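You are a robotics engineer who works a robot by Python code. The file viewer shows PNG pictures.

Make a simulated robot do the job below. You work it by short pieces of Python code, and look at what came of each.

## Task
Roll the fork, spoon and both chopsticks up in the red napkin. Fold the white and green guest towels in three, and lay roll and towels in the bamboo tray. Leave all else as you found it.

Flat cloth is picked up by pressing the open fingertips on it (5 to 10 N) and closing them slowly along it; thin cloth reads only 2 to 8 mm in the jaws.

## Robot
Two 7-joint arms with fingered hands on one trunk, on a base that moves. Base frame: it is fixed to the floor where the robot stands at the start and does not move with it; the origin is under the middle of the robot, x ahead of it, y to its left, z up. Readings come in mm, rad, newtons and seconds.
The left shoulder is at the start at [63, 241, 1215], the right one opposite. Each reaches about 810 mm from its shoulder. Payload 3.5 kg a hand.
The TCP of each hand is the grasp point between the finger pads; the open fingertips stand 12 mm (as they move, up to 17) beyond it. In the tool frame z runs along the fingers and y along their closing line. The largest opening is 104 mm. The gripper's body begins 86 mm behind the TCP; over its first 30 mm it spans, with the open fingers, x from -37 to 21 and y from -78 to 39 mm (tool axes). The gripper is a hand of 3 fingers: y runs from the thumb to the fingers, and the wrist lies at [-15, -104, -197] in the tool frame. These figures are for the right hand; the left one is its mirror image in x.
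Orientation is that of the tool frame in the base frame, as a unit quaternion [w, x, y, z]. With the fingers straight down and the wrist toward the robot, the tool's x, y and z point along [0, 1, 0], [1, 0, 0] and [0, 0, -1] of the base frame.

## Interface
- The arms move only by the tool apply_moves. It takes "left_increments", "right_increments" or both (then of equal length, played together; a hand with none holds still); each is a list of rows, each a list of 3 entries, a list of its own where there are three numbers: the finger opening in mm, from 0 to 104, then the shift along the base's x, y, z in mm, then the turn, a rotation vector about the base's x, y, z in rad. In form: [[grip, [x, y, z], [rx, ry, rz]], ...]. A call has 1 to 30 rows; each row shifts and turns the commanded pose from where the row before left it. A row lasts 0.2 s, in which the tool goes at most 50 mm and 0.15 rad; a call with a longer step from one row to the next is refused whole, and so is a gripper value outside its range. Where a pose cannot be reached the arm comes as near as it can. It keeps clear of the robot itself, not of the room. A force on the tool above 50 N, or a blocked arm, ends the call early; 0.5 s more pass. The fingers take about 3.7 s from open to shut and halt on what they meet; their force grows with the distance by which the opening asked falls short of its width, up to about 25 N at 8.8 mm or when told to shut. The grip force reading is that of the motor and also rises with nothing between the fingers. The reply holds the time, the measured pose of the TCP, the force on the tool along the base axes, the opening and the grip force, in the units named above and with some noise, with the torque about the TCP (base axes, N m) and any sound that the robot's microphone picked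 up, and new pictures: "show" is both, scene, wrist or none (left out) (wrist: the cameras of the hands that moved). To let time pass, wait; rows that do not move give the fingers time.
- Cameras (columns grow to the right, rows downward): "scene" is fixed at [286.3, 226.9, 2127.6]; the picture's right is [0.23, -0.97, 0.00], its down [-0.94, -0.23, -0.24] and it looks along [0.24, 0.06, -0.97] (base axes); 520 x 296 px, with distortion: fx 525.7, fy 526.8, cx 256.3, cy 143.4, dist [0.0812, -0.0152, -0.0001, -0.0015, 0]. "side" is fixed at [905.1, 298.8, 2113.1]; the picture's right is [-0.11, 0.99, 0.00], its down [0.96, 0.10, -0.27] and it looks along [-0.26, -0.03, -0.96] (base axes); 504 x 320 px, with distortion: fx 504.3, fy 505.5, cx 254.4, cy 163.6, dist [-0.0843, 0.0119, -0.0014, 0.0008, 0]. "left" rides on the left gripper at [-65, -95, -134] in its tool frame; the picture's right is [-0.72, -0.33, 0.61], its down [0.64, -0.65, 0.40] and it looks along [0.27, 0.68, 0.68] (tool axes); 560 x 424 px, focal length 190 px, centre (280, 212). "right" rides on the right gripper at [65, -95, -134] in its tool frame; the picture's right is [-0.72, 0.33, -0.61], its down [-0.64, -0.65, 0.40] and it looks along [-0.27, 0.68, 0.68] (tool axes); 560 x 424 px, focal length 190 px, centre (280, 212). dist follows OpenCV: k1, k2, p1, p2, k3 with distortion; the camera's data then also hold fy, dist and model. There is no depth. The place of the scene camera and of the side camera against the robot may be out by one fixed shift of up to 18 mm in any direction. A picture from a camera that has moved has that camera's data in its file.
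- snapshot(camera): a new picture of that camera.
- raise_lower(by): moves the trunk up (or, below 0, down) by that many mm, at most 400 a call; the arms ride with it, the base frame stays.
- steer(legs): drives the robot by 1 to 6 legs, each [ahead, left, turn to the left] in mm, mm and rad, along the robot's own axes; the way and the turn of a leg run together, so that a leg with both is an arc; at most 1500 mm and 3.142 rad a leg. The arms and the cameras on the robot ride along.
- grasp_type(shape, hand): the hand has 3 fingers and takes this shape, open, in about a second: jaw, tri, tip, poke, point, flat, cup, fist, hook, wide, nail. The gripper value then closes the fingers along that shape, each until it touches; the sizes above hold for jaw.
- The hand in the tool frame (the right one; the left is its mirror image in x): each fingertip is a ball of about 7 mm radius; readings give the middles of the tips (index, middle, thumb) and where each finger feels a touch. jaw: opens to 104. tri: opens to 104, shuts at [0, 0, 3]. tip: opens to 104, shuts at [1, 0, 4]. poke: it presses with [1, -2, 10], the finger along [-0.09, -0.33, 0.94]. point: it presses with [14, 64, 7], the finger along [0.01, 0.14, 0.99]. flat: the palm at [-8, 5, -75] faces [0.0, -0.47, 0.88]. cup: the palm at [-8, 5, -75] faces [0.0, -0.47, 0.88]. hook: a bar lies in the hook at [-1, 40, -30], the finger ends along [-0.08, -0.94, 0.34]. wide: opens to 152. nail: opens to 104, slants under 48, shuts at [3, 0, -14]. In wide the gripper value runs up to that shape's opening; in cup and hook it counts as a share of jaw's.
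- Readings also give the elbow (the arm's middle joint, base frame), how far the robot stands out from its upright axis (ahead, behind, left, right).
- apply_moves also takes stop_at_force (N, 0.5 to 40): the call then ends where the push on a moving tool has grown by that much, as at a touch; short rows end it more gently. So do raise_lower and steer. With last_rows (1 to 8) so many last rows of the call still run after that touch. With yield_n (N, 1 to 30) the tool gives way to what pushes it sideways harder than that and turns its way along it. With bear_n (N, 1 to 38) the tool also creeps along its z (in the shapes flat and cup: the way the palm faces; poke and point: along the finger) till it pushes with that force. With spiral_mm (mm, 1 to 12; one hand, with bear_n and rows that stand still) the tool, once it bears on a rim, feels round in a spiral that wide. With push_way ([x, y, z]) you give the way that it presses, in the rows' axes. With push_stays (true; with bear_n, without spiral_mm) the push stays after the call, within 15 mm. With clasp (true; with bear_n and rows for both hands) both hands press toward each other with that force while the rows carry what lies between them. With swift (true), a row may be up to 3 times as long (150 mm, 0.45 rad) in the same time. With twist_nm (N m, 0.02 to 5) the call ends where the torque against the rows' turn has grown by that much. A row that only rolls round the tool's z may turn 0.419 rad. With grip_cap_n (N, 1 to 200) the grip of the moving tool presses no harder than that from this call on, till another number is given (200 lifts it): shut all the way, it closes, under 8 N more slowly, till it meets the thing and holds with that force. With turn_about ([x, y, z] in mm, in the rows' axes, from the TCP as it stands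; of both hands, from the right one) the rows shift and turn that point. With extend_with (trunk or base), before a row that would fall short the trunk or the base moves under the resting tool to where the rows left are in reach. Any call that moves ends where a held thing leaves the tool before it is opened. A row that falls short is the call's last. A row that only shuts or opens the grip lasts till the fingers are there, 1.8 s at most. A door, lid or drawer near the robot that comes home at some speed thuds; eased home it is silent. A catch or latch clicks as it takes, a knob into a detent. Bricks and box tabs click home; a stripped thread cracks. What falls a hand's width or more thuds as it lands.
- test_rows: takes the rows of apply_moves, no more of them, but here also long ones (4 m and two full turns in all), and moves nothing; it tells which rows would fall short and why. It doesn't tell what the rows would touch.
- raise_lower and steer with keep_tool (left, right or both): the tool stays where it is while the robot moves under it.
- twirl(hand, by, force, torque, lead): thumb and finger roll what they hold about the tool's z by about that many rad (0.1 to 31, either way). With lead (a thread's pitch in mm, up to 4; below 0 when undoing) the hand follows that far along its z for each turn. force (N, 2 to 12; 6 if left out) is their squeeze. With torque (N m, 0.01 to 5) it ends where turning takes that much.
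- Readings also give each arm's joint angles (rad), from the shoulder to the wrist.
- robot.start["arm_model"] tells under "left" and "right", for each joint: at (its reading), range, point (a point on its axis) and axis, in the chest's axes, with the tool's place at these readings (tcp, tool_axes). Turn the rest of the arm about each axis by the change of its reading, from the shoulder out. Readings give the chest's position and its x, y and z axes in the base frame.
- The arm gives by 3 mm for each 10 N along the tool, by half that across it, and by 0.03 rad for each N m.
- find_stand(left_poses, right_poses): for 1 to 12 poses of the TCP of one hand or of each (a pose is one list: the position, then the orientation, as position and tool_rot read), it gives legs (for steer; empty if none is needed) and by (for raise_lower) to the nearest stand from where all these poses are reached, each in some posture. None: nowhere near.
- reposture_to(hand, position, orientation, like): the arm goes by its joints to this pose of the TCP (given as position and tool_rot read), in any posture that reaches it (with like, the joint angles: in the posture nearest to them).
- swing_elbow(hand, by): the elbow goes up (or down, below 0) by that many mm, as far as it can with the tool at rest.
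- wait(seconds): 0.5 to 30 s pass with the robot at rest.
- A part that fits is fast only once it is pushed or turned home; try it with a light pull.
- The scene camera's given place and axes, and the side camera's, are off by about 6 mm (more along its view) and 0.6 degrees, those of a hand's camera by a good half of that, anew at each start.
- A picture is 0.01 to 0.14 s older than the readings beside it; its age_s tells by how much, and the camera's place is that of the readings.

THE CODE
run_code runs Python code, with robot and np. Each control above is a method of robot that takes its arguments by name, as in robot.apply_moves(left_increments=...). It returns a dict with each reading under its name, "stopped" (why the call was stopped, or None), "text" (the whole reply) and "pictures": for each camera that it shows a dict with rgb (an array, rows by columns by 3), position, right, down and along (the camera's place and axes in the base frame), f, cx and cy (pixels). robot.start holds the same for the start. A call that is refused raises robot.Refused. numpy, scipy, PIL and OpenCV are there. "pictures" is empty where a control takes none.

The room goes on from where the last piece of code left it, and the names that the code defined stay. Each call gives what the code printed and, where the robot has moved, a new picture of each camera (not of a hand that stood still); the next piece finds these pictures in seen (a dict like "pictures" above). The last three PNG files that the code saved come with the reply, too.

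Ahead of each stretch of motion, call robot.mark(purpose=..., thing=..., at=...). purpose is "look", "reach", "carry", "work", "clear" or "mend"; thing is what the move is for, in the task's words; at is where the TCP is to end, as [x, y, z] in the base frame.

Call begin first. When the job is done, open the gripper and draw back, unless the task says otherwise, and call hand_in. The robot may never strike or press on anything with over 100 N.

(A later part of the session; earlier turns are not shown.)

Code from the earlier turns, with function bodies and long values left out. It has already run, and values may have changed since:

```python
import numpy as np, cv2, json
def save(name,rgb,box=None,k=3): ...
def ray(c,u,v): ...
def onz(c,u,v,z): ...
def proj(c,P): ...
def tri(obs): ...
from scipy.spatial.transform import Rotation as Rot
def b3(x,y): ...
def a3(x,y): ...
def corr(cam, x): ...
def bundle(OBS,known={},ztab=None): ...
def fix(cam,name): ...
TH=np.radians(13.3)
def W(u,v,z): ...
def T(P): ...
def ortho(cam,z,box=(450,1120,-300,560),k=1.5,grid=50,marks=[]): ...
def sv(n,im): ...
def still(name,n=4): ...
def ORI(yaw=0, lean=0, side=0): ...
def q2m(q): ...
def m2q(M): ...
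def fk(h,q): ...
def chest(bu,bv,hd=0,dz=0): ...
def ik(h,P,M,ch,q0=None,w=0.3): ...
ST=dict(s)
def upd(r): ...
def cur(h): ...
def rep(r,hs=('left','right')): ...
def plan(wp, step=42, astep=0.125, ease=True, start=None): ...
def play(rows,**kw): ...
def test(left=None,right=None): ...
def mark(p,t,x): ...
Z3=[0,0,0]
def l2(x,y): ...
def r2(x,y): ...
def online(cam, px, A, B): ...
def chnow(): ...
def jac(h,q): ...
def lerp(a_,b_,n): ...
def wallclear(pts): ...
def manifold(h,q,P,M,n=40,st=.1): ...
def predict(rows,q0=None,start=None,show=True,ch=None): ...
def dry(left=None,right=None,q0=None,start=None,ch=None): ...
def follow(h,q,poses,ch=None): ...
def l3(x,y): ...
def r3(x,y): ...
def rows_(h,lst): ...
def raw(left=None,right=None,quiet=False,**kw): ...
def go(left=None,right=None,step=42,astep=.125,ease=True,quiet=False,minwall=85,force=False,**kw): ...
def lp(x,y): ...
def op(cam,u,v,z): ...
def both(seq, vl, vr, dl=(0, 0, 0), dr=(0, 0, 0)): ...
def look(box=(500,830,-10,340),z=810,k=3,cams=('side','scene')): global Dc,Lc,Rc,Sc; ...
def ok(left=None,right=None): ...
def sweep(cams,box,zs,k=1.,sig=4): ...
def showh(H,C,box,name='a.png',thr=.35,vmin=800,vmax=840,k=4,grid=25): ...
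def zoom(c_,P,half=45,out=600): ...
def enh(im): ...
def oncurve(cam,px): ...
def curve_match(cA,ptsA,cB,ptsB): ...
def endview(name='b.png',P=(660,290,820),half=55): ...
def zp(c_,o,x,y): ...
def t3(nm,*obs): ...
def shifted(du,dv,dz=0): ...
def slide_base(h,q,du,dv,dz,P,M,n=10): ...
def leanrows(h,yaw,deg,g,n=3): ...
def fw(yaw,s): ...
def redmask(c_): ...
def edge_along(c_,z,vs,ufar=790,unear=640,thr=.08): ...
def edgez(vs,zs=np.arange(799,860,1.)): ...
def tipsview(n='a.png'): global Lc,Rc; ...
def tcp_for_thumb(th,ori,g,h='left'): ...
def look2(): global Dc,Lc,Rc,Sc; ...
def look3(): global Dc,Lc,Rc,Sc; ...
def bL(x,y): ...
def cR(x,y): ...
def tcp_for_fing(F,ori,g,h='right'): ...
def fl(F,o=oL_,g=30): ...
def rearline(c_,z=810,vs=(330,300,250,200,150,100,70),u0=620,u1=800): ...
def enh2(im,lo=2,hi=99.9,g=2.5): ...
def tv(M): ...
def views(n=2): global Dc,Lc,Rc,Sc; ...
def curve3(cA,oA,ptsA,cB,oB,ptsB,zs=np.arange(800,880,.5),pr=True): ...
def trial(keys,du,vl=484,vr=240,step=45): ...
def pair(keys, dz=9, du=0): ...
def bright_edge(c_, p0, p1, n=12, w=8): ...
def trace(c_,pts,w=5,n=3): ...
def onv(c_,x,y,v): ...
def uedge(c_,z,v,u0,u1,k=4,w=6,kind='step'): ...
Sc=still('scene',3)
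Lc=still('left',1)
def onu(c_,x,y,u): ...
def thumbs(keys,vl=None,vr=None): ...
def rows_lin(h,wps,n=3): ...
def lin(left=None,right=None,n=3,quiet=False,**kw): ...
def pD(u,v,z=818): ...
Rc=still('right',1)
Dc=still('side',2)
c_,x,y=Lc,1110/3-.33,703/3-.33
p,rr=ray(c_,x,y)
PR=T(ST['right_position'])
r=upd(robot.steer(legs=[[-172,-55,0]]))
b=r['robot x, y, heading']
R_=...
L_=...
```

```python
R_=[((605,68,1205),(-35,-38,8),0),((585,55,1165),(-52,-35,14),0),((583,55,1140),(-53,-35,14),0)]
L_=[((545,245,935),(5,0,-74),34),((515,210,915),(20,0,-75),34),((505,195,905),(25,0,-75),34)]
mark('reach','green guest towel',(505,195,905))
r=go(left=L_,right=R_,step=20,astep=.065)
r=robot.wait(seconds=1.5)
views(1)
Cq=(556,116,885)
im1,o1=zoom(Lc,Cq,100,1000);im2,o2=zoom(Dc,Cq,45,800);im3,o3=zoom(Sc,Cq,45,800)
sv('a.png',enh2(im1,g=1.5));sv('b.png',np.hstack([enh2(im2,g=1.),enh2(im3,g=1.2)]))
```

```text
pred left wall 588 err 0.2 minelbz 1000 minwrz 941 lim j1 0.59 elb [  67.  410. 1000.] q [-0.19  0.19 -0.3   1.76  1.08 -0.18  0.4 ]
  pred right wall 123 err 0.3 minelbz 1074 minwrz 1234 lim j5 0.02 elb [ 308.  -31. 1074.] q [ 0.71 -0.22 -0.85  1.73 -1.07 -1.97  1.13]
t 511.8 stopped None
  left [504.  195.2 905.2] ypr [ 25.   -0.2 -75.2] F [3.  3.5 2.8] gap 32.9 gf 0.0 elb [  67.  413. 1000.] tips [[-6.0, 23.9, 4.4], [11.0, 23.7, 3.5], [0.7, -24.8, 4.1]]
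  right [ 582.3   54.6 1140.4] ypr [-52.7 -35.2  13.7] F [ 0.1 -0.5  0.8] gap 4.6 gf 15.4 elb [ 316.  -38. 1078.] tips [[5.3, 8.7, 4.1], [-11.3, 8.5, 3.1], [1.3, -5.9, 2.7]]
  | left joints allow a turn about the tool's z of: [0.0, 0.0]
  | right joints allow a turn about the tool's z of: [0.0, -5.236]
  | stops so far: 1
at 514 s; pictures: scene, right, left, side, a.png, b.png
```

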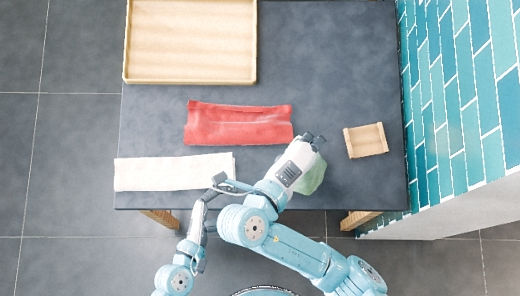

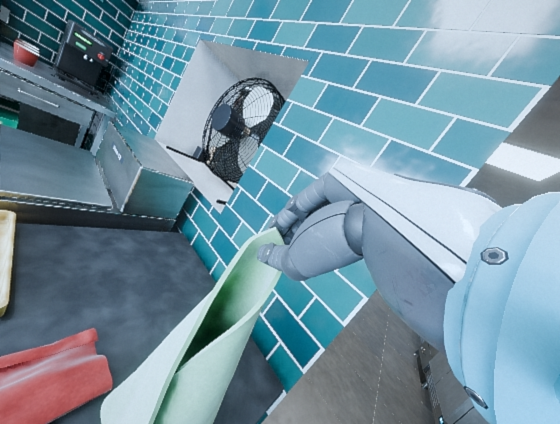

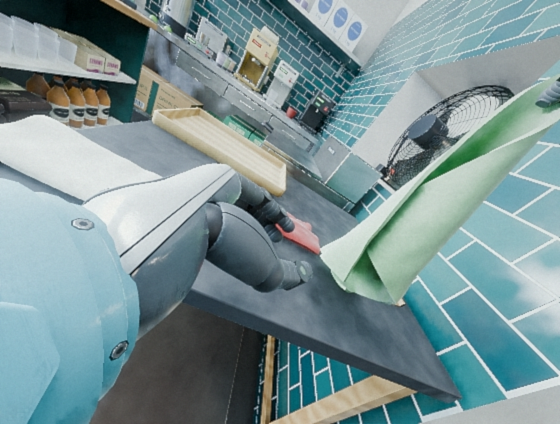

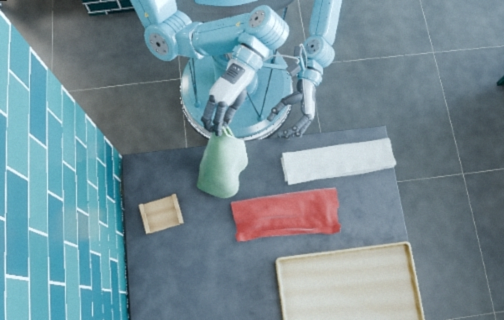

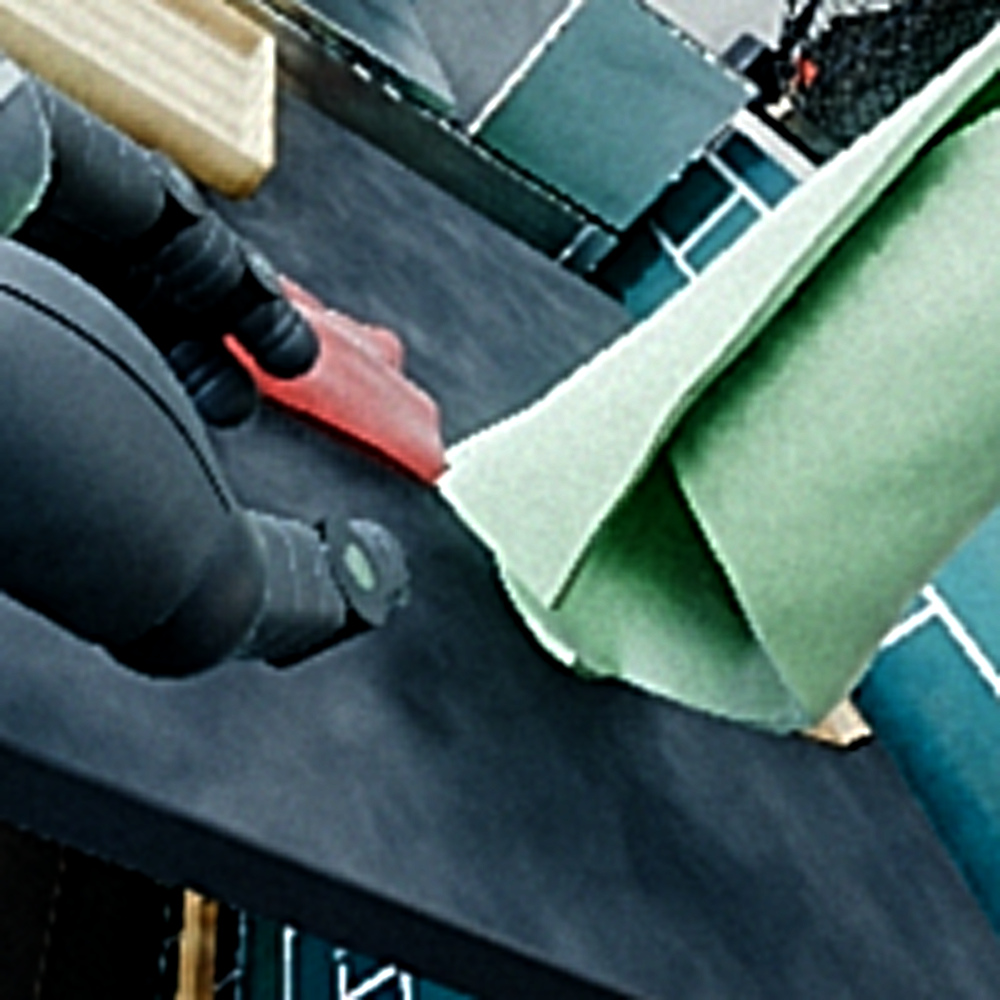

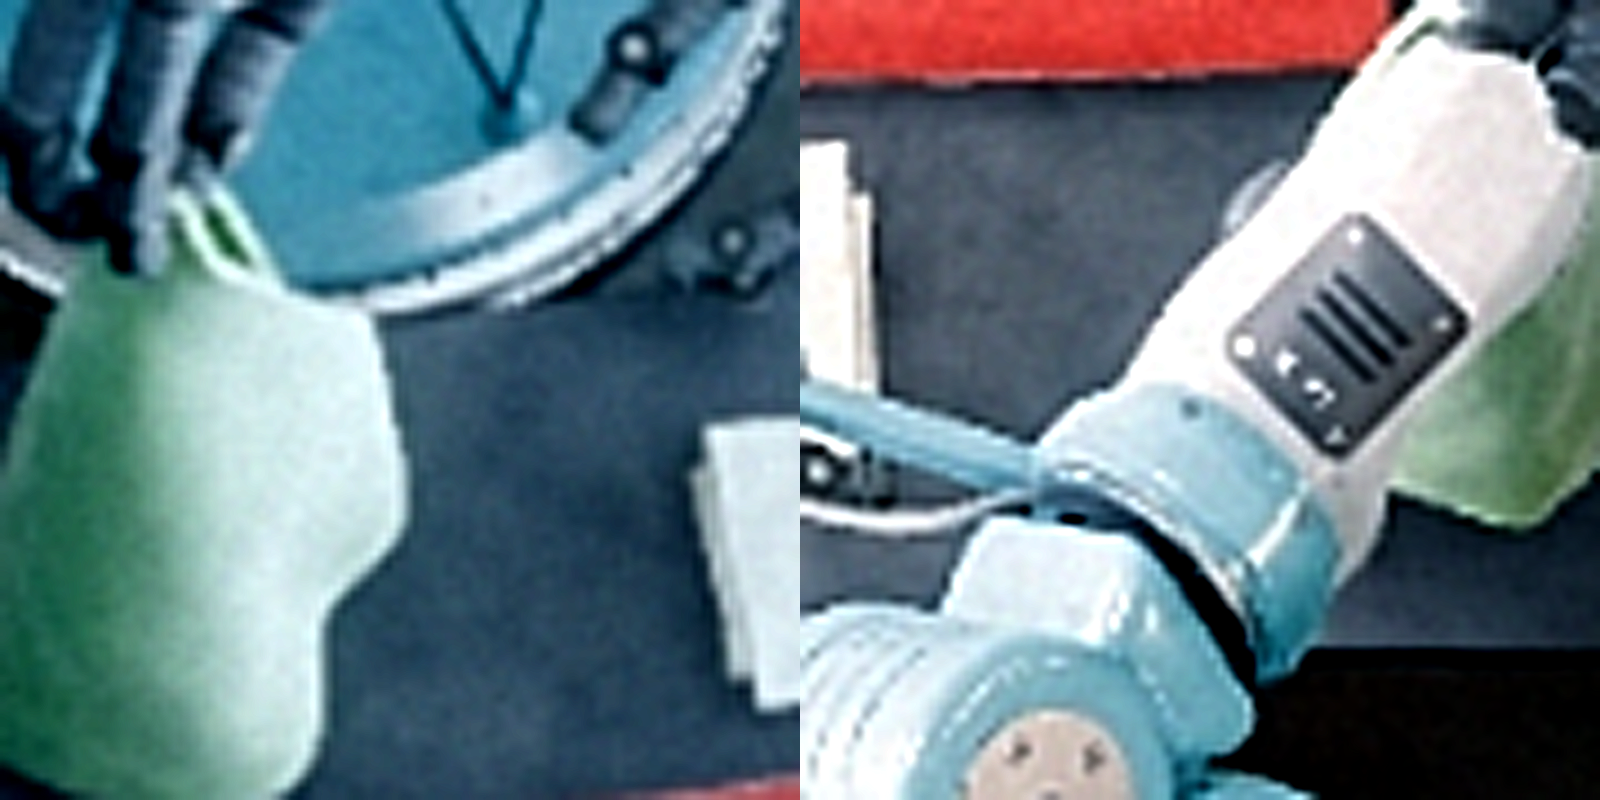

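```python
Cn=t3('corner',zp(Lc,o1,552,606),zp(Dc,o2,370,318));print(np.linalg.norm(Cn-T(ST['right_position'])))
t3('lobe',zp(Lc,o1,440,478),zp(Dc,o2,400,530))
print('long edge');curve3(Lc,o1,[(585,555),(620,490),(665,420),(740,335),(850,210)],Dc,o2,[(370,318),(320,305),(270,293),(225,275),(195,245),(175,210)],zs=np.arange(860,1100,.5))
print('bottom edge');curve3(Lc,o1,[(525,580),(495,545),(465,512)],Dc,o2,[(370,318),(385,380),(400,450),(408,510)],zs=np.arange(840,920,.5))
c_,x,y=zp(Lc,o1,668,450);p,rr=ray(c_,x,y)
for t in np.arange(230,330,20):
    X=T(p+rr/np.linalg.norm(rr)*t);print(t,X.round(0),round(np.linalg.norm(X-T(ST['right_position']))))
Lb=still('left',1);sv('a.png',enh2(zoom(Lb,Cq,100,1000)[0],g=1.5))
```

```text
corner [527.9 109.3 883.7] [1.4, 1.4]
268.04945276792785
lobe [587.8 112.8 862.5] [0.7, 0.7]
long edge
(585, 555) [532.2 108.4 897.5] 0.21
(620, 490) [539.  109.8 913.5] 0.07
(665, 420) [546.  110.1 931.5] 0.53
(740, 335) [552.3 108.3 956. ] 0.25
(850, 210) [564.2 103.4 990. ] 0.57
bottom edge
(525, 580) [535.5 111.5 881. ] 0.11
(495, 545) [550.2 113.1 876. ] 0.03
(465, 512) [566.5 114.6 870. ] 0.12
230 [533. 115. 931.] 224
250 [547. 102. 925.] 223
270 [561.  90. 919.] 225
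290 [575.  77. 913.] 228
310 [590.  64. 907.] 233
at 516 s; pictures: a.png
```

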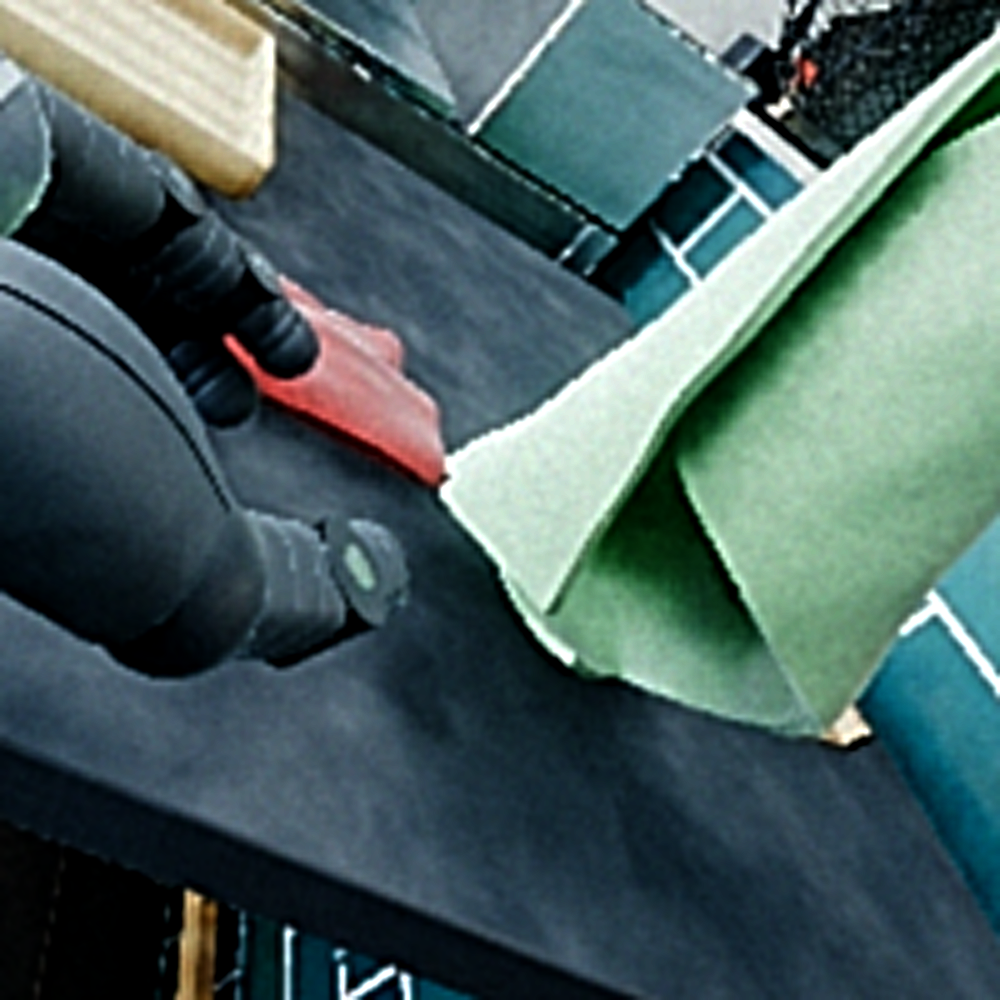

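```python
o=(46,0,-72);X_,Y_,Z_=tv(ORI(*o))
G=np.array([553,111,897.])-3.5*Z_
p1=G-5*Y_-45*Z_;p2=G-3*Y_
L_=[(tuple(p1),o,30),(tuple(p2),o,30)];print(p1,p2)
mark('reach','green guest towel',tuple(G))
r=go(left=L_,step=14,astep=.08)
views(1)
im1,o1=zoom(Lc,G,60,900);im2,o2=zoom(Dc,G,30,900)
sv('a.png',np.hstack([enh2(im1,g=1.2),enh2(im2,g=1.)]))
```

```text
[516.35 139.45 911.99] [548.52 111.15 898.08]
  pred left wall 435 err 1.9 minelbz 999 minwrz 944 lim j1 0.02 elb [  78.  243. 1019.] q [-0.18 -0.38 -0.24  1.54 -1.45 -0.15  2.43]
t 520.8 stopped None
  left [549.4 111.3 898.1] ypr [ 46.    0.1 -71.6] F [2.  1.2 2.3] gap 29.6 gf 0.0 elb [122. 340. 993.] tips [[-5.7, 22.0, 3.9], [10.8, 21.6, 4.4], [-0.6, -23.1, 3.0]]
  | left joints allow a turn about the tool's z of: [5.585, 0.0]
  | stops so far: 1
at 521 s; pictures: scene, left, side, a.png
```

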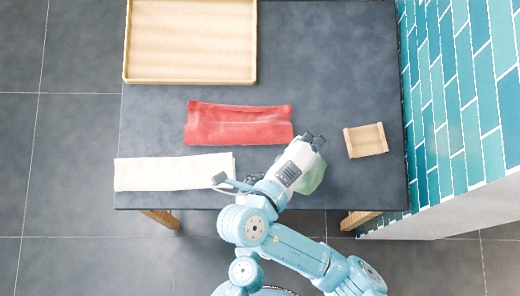

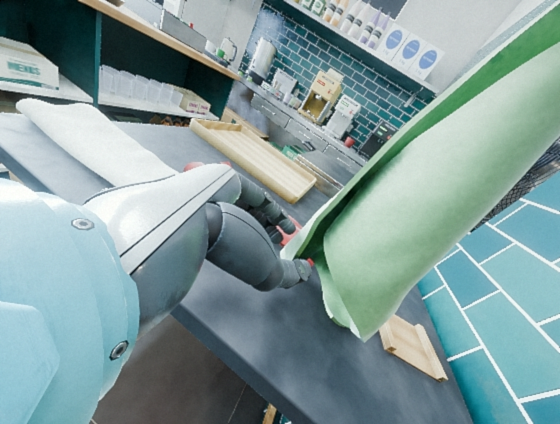

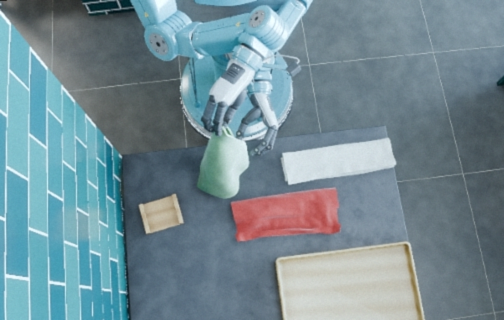

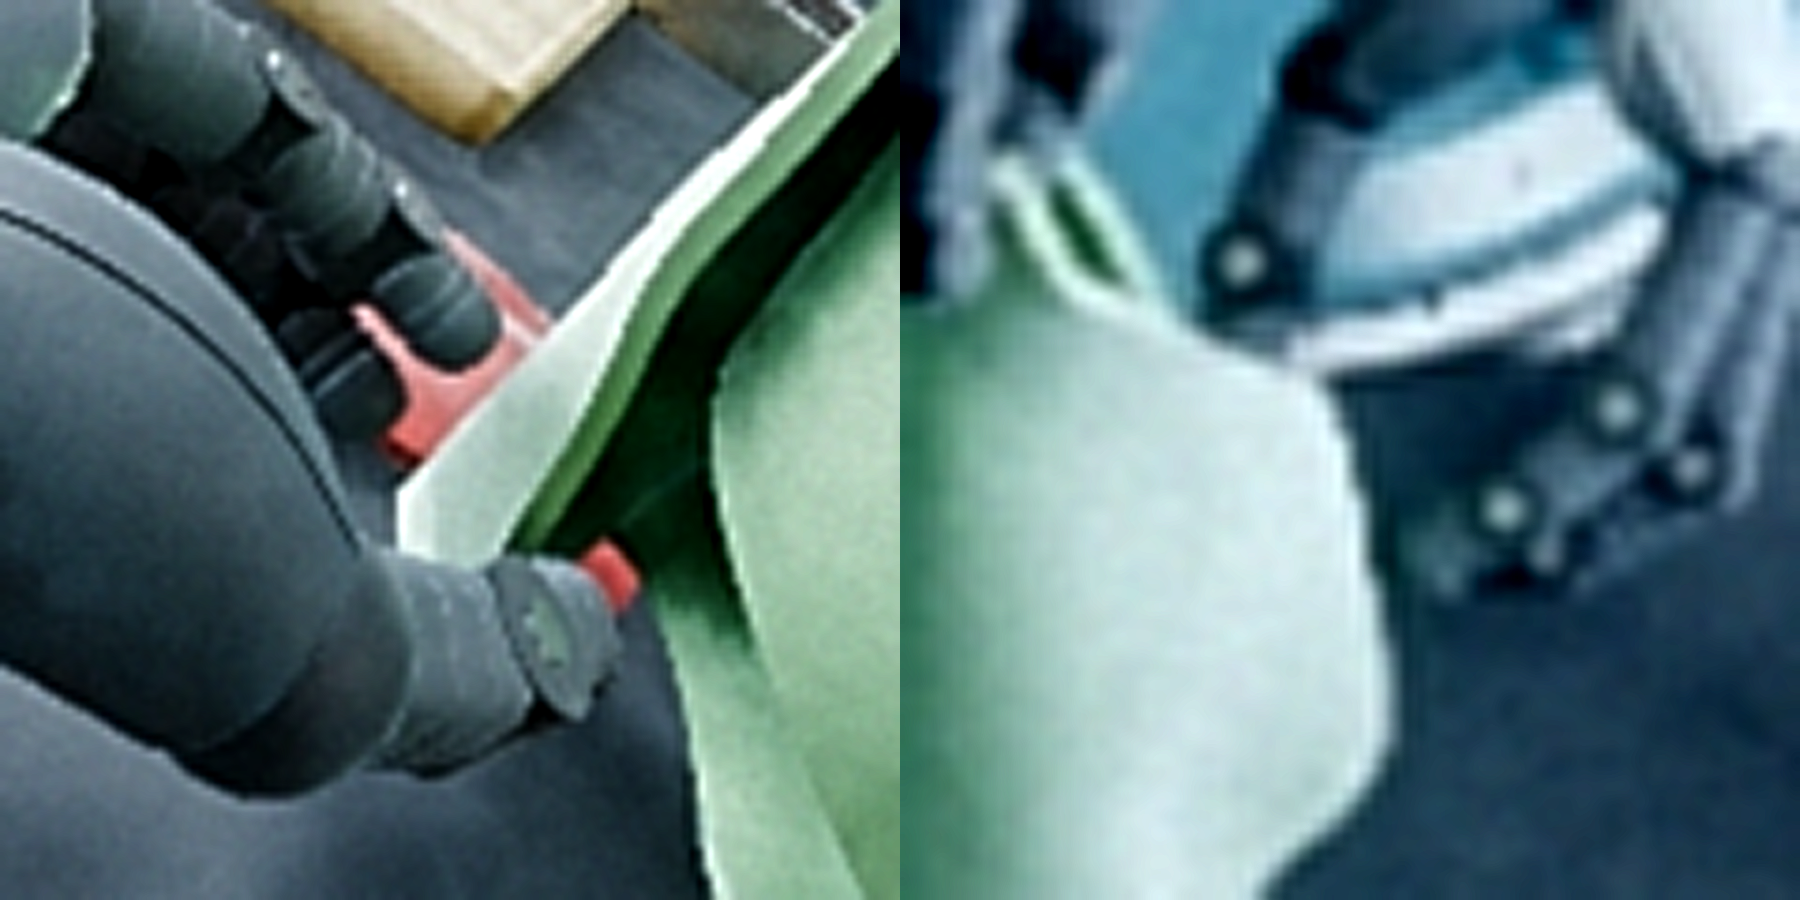

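```python
d=(7*Z_+4*Y_)/3
r=raw(left=[(30,d),(28,d),(24,d),(19,Z3),(14,Z3),(9,Z3),(4,Z3),(0,Z3),(0,Z3),(0,Z3)],grip_cap_n=15)
views(1)
im1,o1=zoom(Lc,G,60,900);im2,o2=zoom(Dc,G,30,900)
sv('a.png',np.hstack([enh2(im1,g=1.2),enh2(im2,g=1.)]))
print(np.linalg.norm(T(ST['left_position'])-T(ST['right_position'])),ST['left_joint angles'],ST['right_joint angles'])
```

```text
t 524.1 stopped None
  left [556.3 109.4 896.4] ypr [ 46.    0.1 -71.6] F [1.7 1.9 2.7] gap 6.7 gf 15.2 elb [128. 337. 994.] tips [[-7.4, 7.7, 2.7], [10.8, 6.8, 1.6], [-1.1, -5.4, 1.1]]
  | left_mean force: [1.37, 2.12, 2.31]
  | right_mean force: [0.58, -0.87, 0.31]
  | left joints allow a turn about the tool's z of: [0.524, 0.0]
  | stops so far: 1
251.45985763139214 [0.03, -0.024, -0.661, 1.511, -1.251, -0.578, 2.679] [0.737, -0.194, -0.883, 1.735, -1.023, -2.009, 1.15]
at 524 s; pictures: scene, left, side, a.png
```

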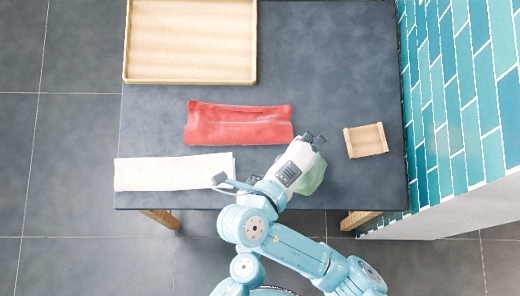

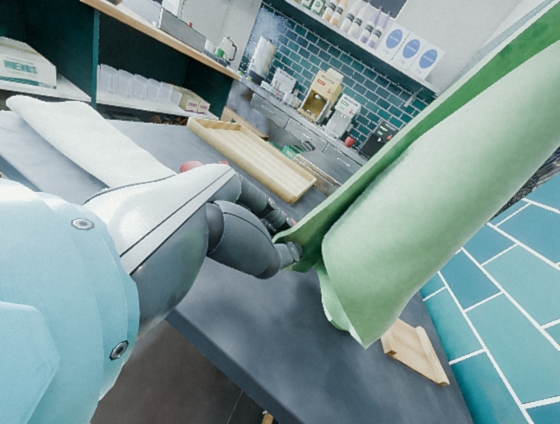

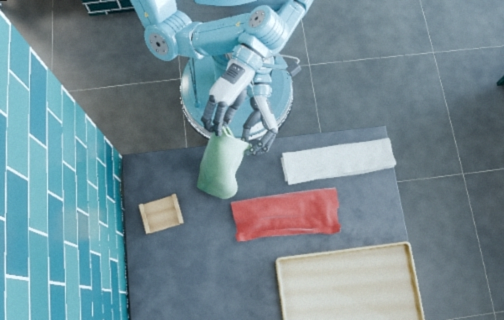

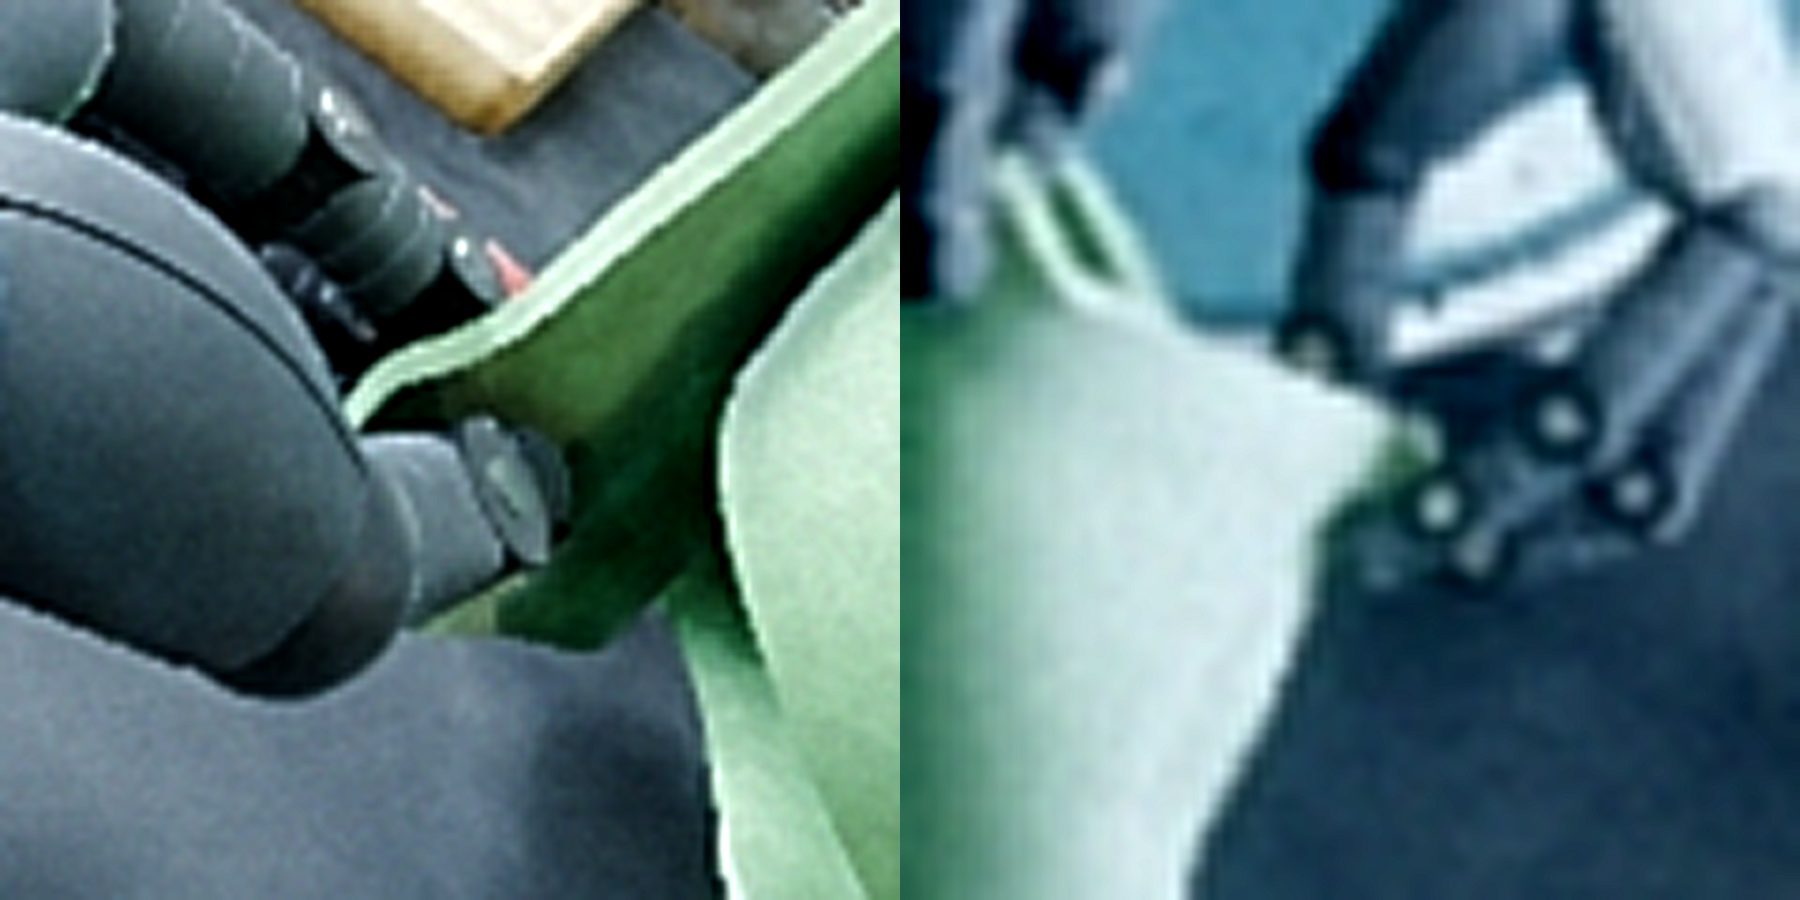

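```python
R_=[((582,30,1182),(-38,-35,10),0),((568,-25,1170),(-18,-28,5),0),((525,-66,1112),(-4,-16,0),0),((482,-72,1058),(0,-8,0),0)]
L_=[((557,125,960),(32,-3,-58),0),((550,160,1020),(16,-8,-35),0),((520,174,1075),(4,-10,-10),0),((482,175,1056),(0,-8,0),0)]
rows=plan(dict(left=L_,right=R_),20,.075,True)
(pl,Ml),(pr,Mr)=cur('left'),cur('right');ds=[];dc=[]
for a,b in zip(rows['left_increments'],rows['right_increments']):
    pl=pl+a[1];pr=pr+b[1];Ml=Rot.from_rotvec(a[2]).as_matrix()@Ml;Mr=Rot.from_rotvec(b[2]).as_matrix()@Mr
    ds.append(round(np.linalg.norm(pl-pr)));dc.append(round(np.linalg.norm(pl+Ml@[-65,-95,-134]-pr-Mr@[65,-95,-134])))
print(ds,dc)
mark('work','green guest towel',R_[-1][0])
r=go(left=L_,right=R_,step=20,astep=.075)
r=robot.wait(seconds=1)
views(1)
im2,o2=zoom(Dc,(480,52,940),75,900);im3,o3=zoom(Sc,(480,52,940),85,900)
sv('a.png',np.hstack([enh2(im2,g=1.),enh2(im3,g=1.2)]))
```

```text
[251, 251, 250, 248, 244, 238, 235, 234, 235, 237, 238, 239, 238, 238, 238, 240, 242, 243, 245, 246, 247, 247] [234, 222, 208, 193, 176, 161, 148, 138, 131, 127, 125, 124, 120, 118, 117, 117, 118, 118, 119, 118, 118, 117]
  pred left wall 436 err 0.3 minelbz 993 minwrz 957 lim j5 0.03 elb [ 343.  440. 1110.] q [ 0.91  0.34 -1.13  2.27  0.22 -1.98  1.23]
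  pred right wall 202 err 0.3 minelbz 1019 minwrz 1239 lim j5 0.00 elb [ 217. -195. 1019.] q [ 0.31  0.28 -0.28  2.49  0.09 -1.89  0.42]
t 529.0 stopped None
  left [ 482.3  174.8 1055.5] ypr [ 0.1 -7.9 -0.2] F [-0.6  0.6  0.9] gap 5.9 gf 15.0 elb [ 337.  434. 1100.] tips [[-7.4, 7.7, 2.7], [10.8, 6.8, 1.6], [-1.1, -5.4, 1.1]]
  right [ 482.3  -71.5 1058. ] ypr [-0.5 -7.8  0.2] F [-0.1 -0.4  0.2] gap 4.6 gf 14.9 elb [ 225. -219. 1028.] tips [[5.3, 8.7, 4.1], [-10.6, 7.1, 2.6], [2.9, -6.1, 2.7]]
  | left joints allow a turn about the tool's z of: [4.538, 0.0]
  | right joints allow a turn about the tool's z of: [0.524, -4.363]
  | stops so far: 1
at 531 s; pictures: scene, right, left, side, a.png
```

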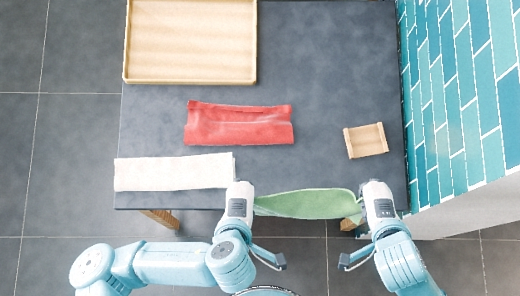

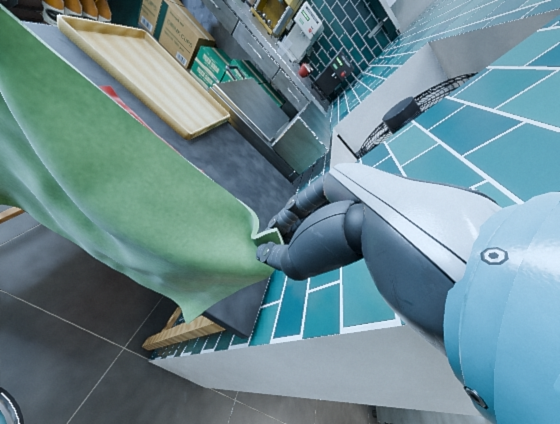

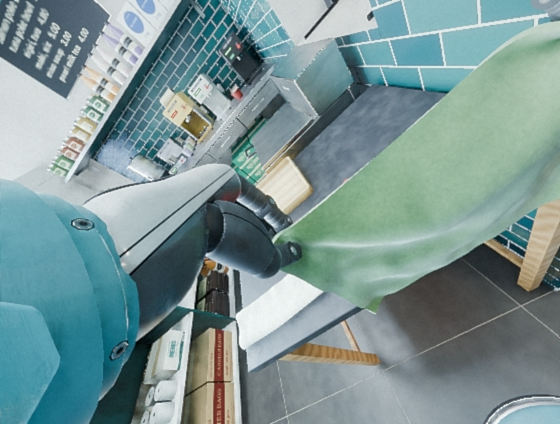

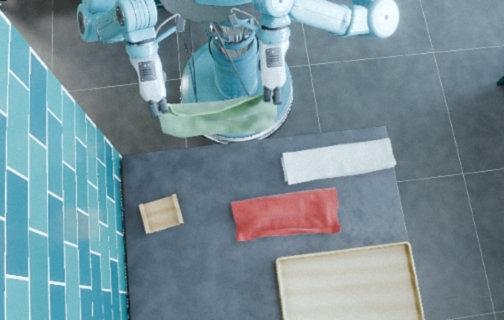

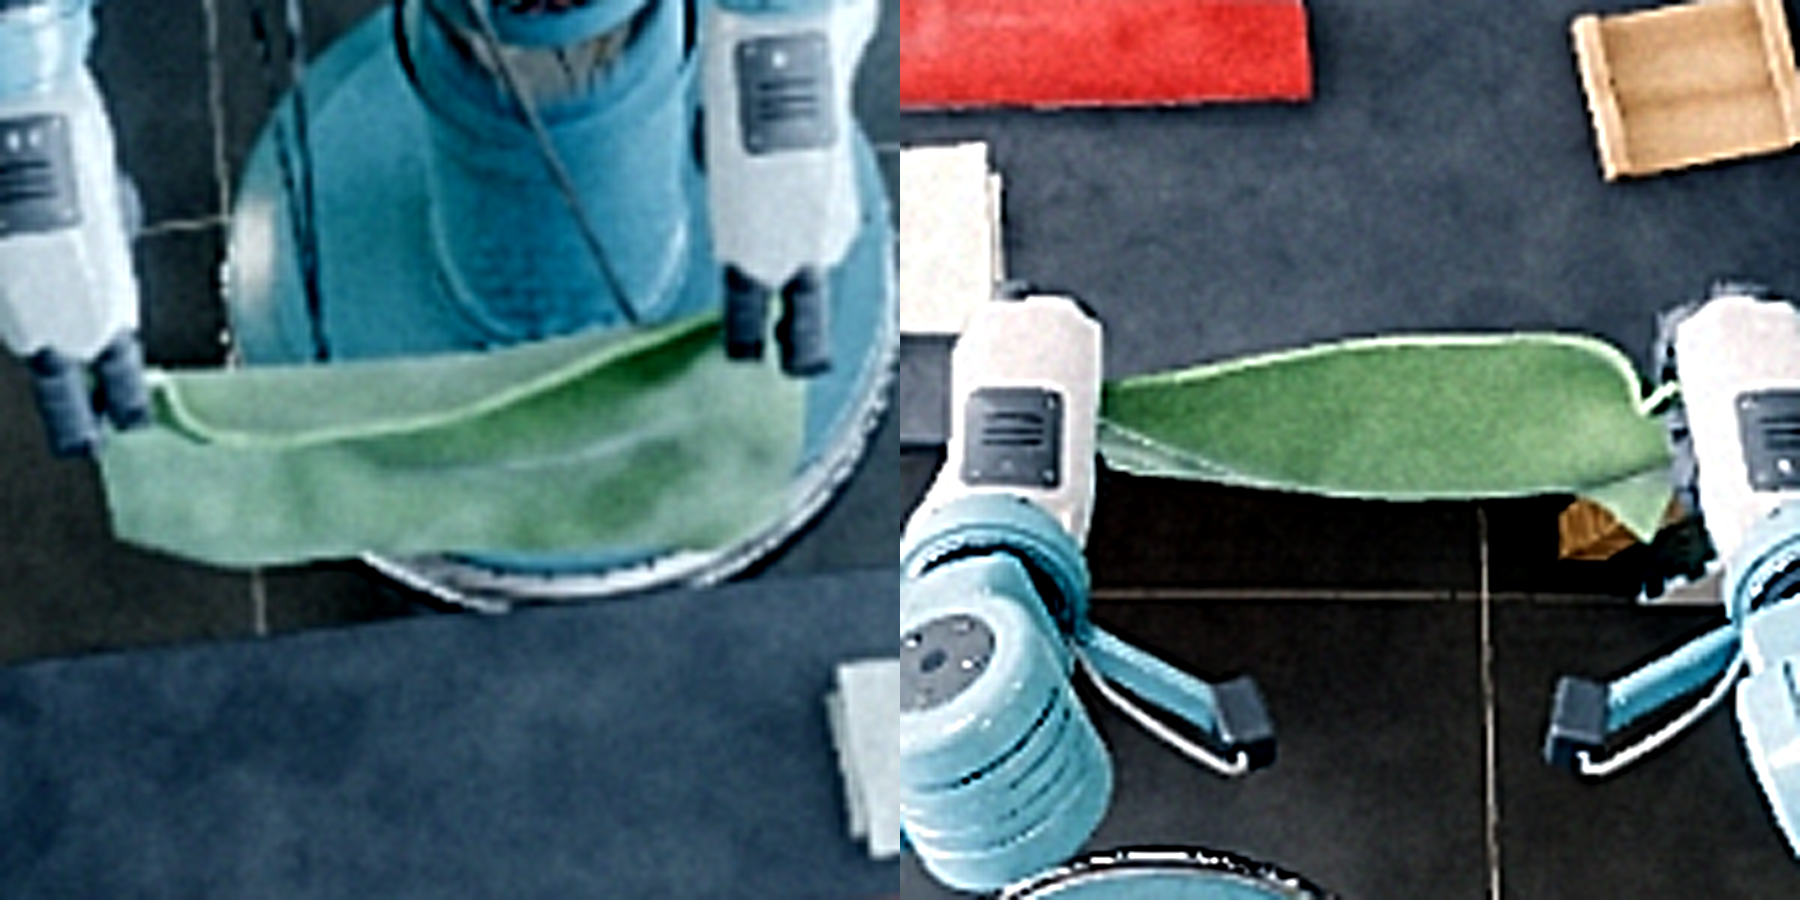

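```python
views(1)
im2,o2b=zoom(Dc,(480,52,940),75,900);im3,o3b=zoom(Sc,(480,52,940),85,900)
E=curve3(Sc,o3,[(210,385),(300,368),(400,350),(500,340),(600,338),(680,345),(725,370),(745,410),(770,390)],Dc,o2,[(720,318),(640,345),(550,380),(450,415),(350,435),(260,440),(200,432),(170,400),(155,372)],zs=np.arange(1000,1110,.5))
sv('a.png',np.hstack([enh2(im2,g=1.),enh2(im3,g=1.2)]))
sv('b.png',np.hstack([enh2(Lc['rgb'][0:364,240:560].repeat(3,0).repeat(3,1),g=1),enh2(Rc['rgb'][0:364,0:320].repeat(3,0).repeat(3,1),g=1)]))
```

```text
(210, 385) [ 489.3  154.  1069. ] 0.15
(300, 368) [ 496.6  119.5 1065. ] 0.24
(400, 350) [ 504.8   80.7 1059. ] 0.24
(500, 340) [ 509.8   41.5 1053.5] 0.04
(600, 338) [ 511.     2.5 1052.5] 0.16
(680, 345) [ 508.1  -28.  1055. ] 0.16
(725, 370) [ 498.3  -44.7 1056. ] 0.04
(745, 410) [ 483.7  -52.8 1050.5] 0.05
(770, 390) [ 487.4  -57.4 1077.5] 2.33
at 532 s; pictures: a.png, b.png
```

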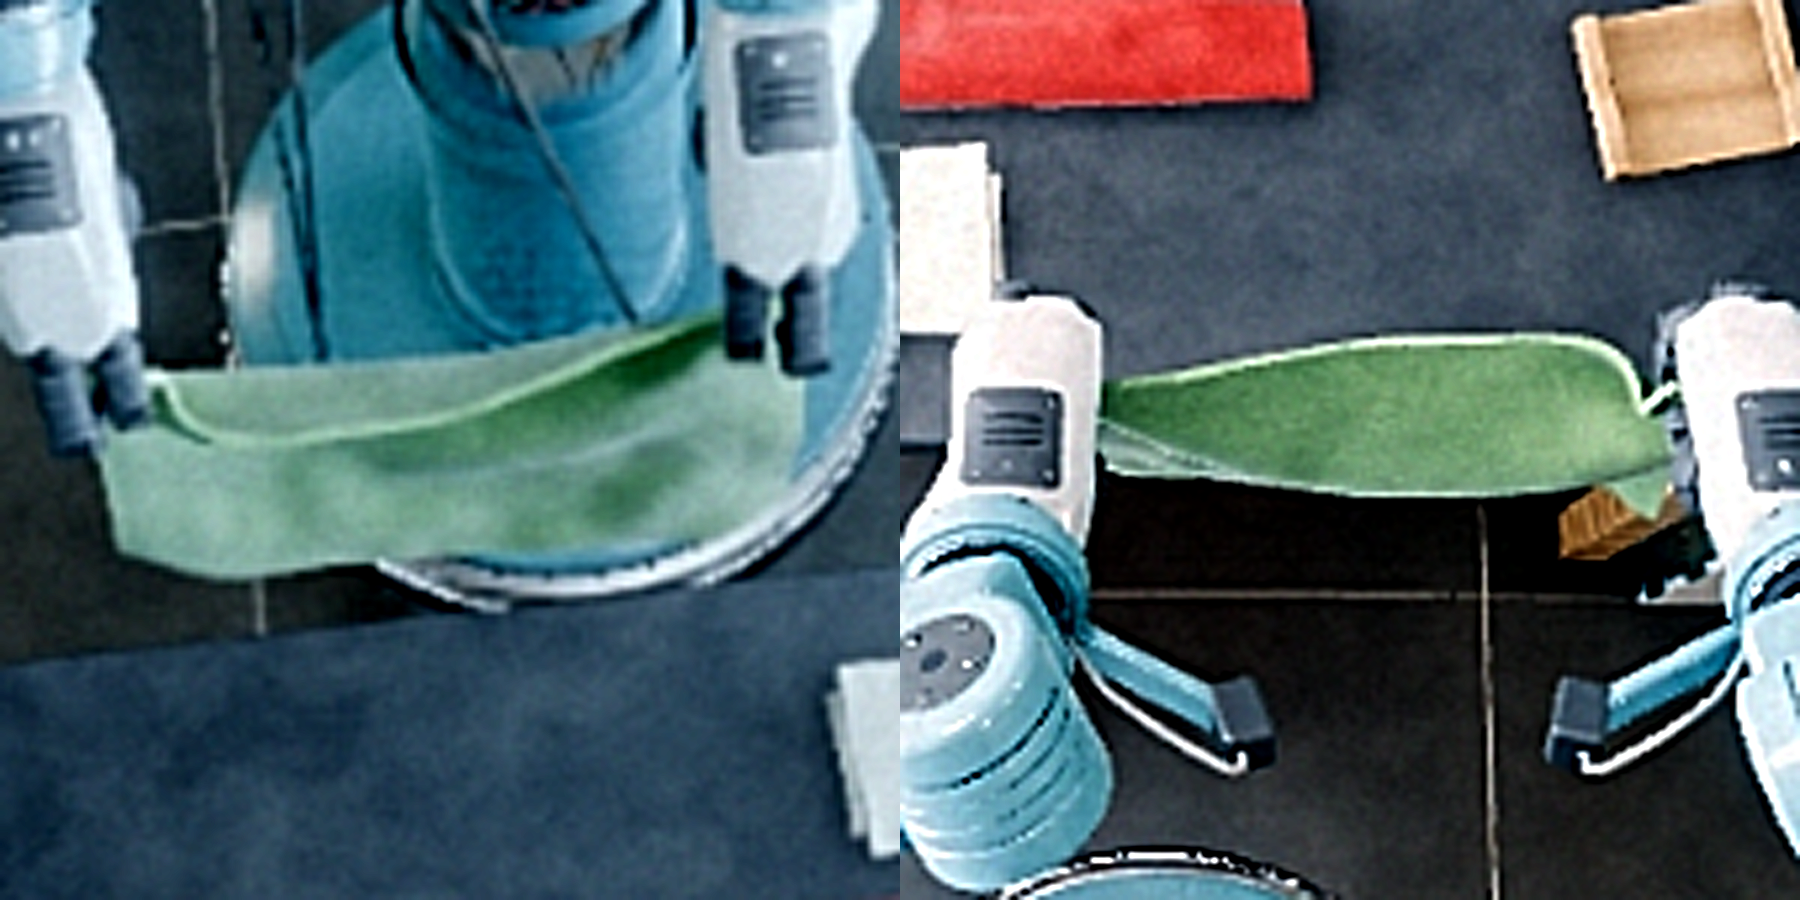

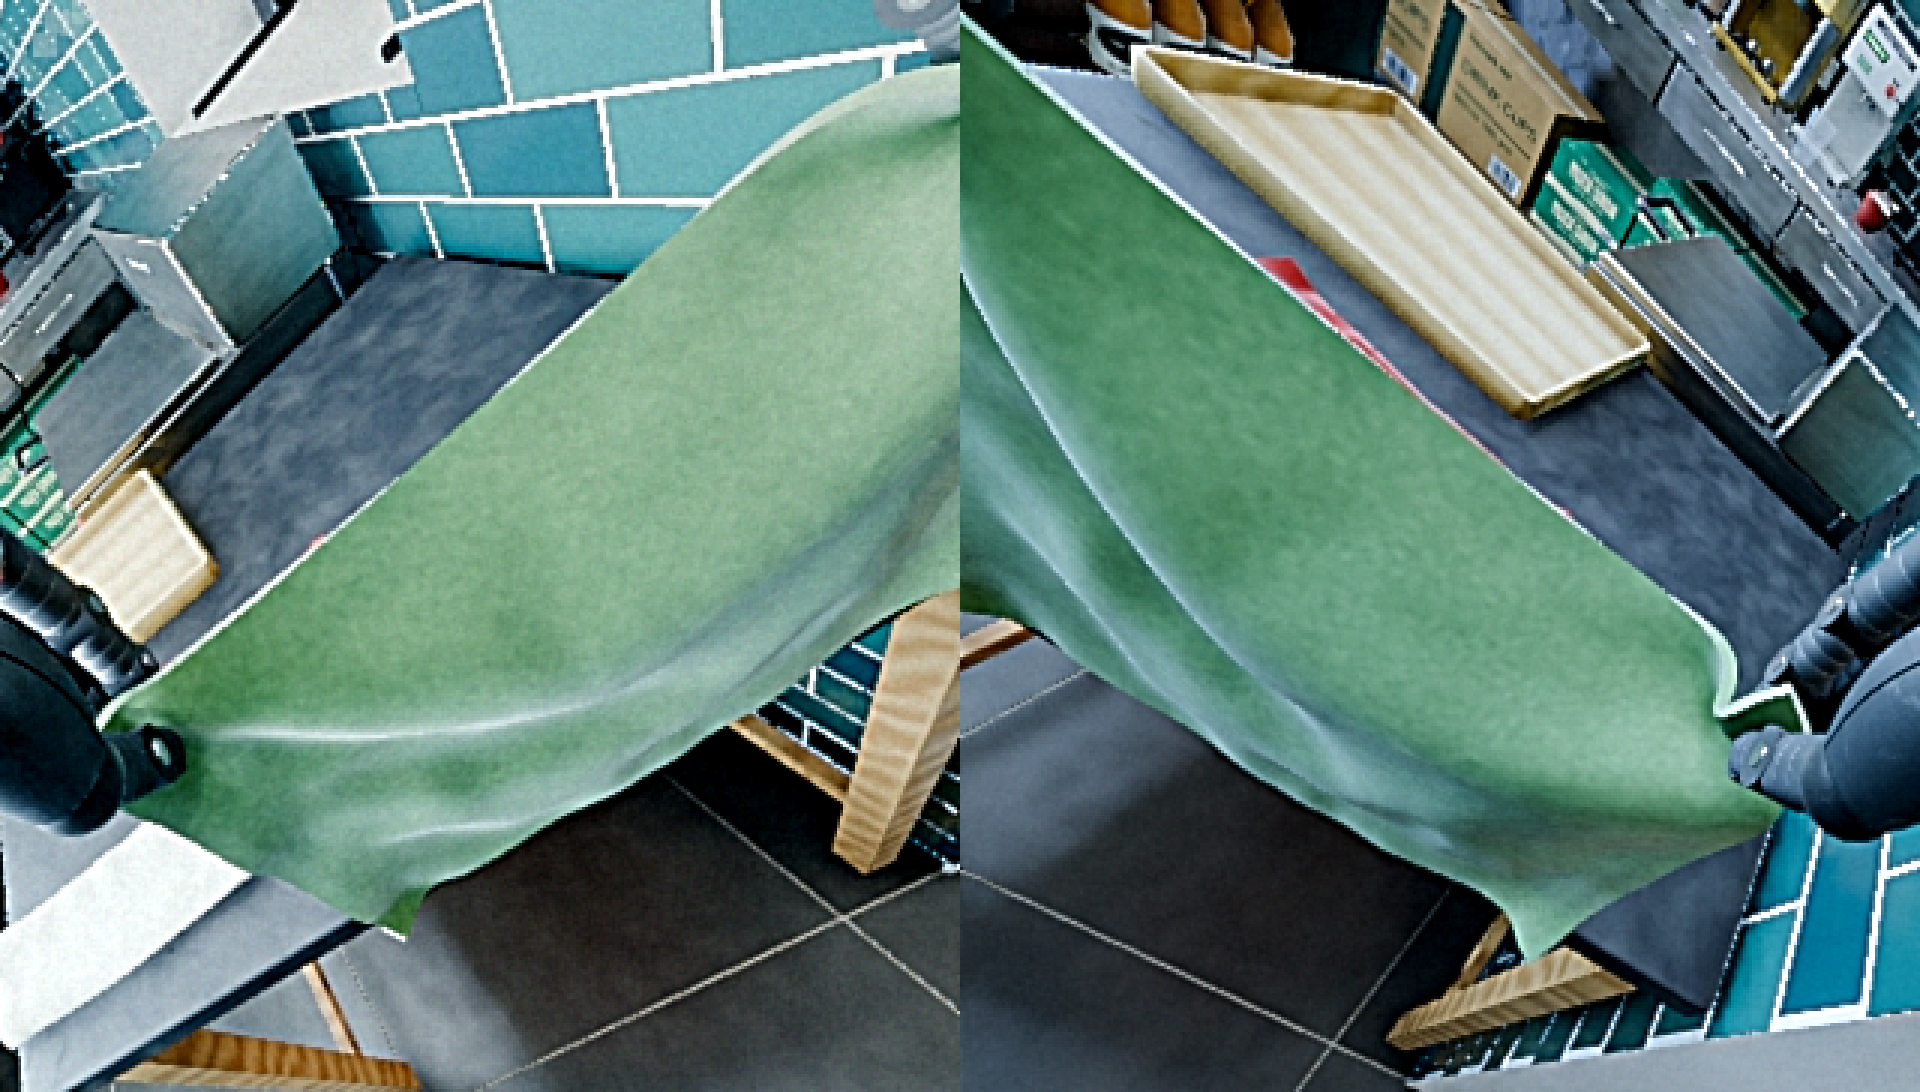

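```python
r=go(left=[((480,176,1050),(0,-10,0),0)],right=[((480,-81,1054),(0,-10,0),0)],step=4,quiet=True);rep(r)
r=robot.wait(seconds=.5)
views(1)
im2,o2=zoom(Dc,(480,52,940),75,900);im3,o3=zoom(Sc,(480,52,940),85,900)
sv('a.png',np.hstack([enh2(im2,g=1.),enh2(im3,g=1.2)]))
sv('b.png',np.hstack([enh2(Lc['rgb'][0:364,240:560].repeat(3,0).repeat(3,1),g=1),enh2(Rc['rgb'][0:364,0:320].repeat(3,0).repeat(3,1),g=1)]))
```

```text
t 533.9 stopped None
  left [ 480.3  175.8 1050.9] ypr [ -0.1 -10.2   0.2] F [ 0.1 -1.3 -0.3] gap 5.9 gf 14.7 elb [ 333.  438. 1097.] tips [[-7.4, 7.7, 2.7], [10.8, 6.8, 1.6], [-1.1, -5.4, 1.1]]
  right [ 482.8  -81.2 1053. ] ypr [ 0.2 -9.8 -0.2] F [-0.5  1.  -0.3] gap 4.6 gf 15.0 elb [ 208. -230. 1027.] tips [[5.3, 8.7, 4.1], [-10.6, 7.1, 2.6], [2.9, -6.1, 2.7]]
  | left joints allow a turn about the tool's z of: [4.538, 0.0]
  | right joints allow a turn about the tool's z of: [0.698, -4.538]
  | stops so far: 1
at 535 s; pictures: scene, right, left, side, a.png, b.png
```

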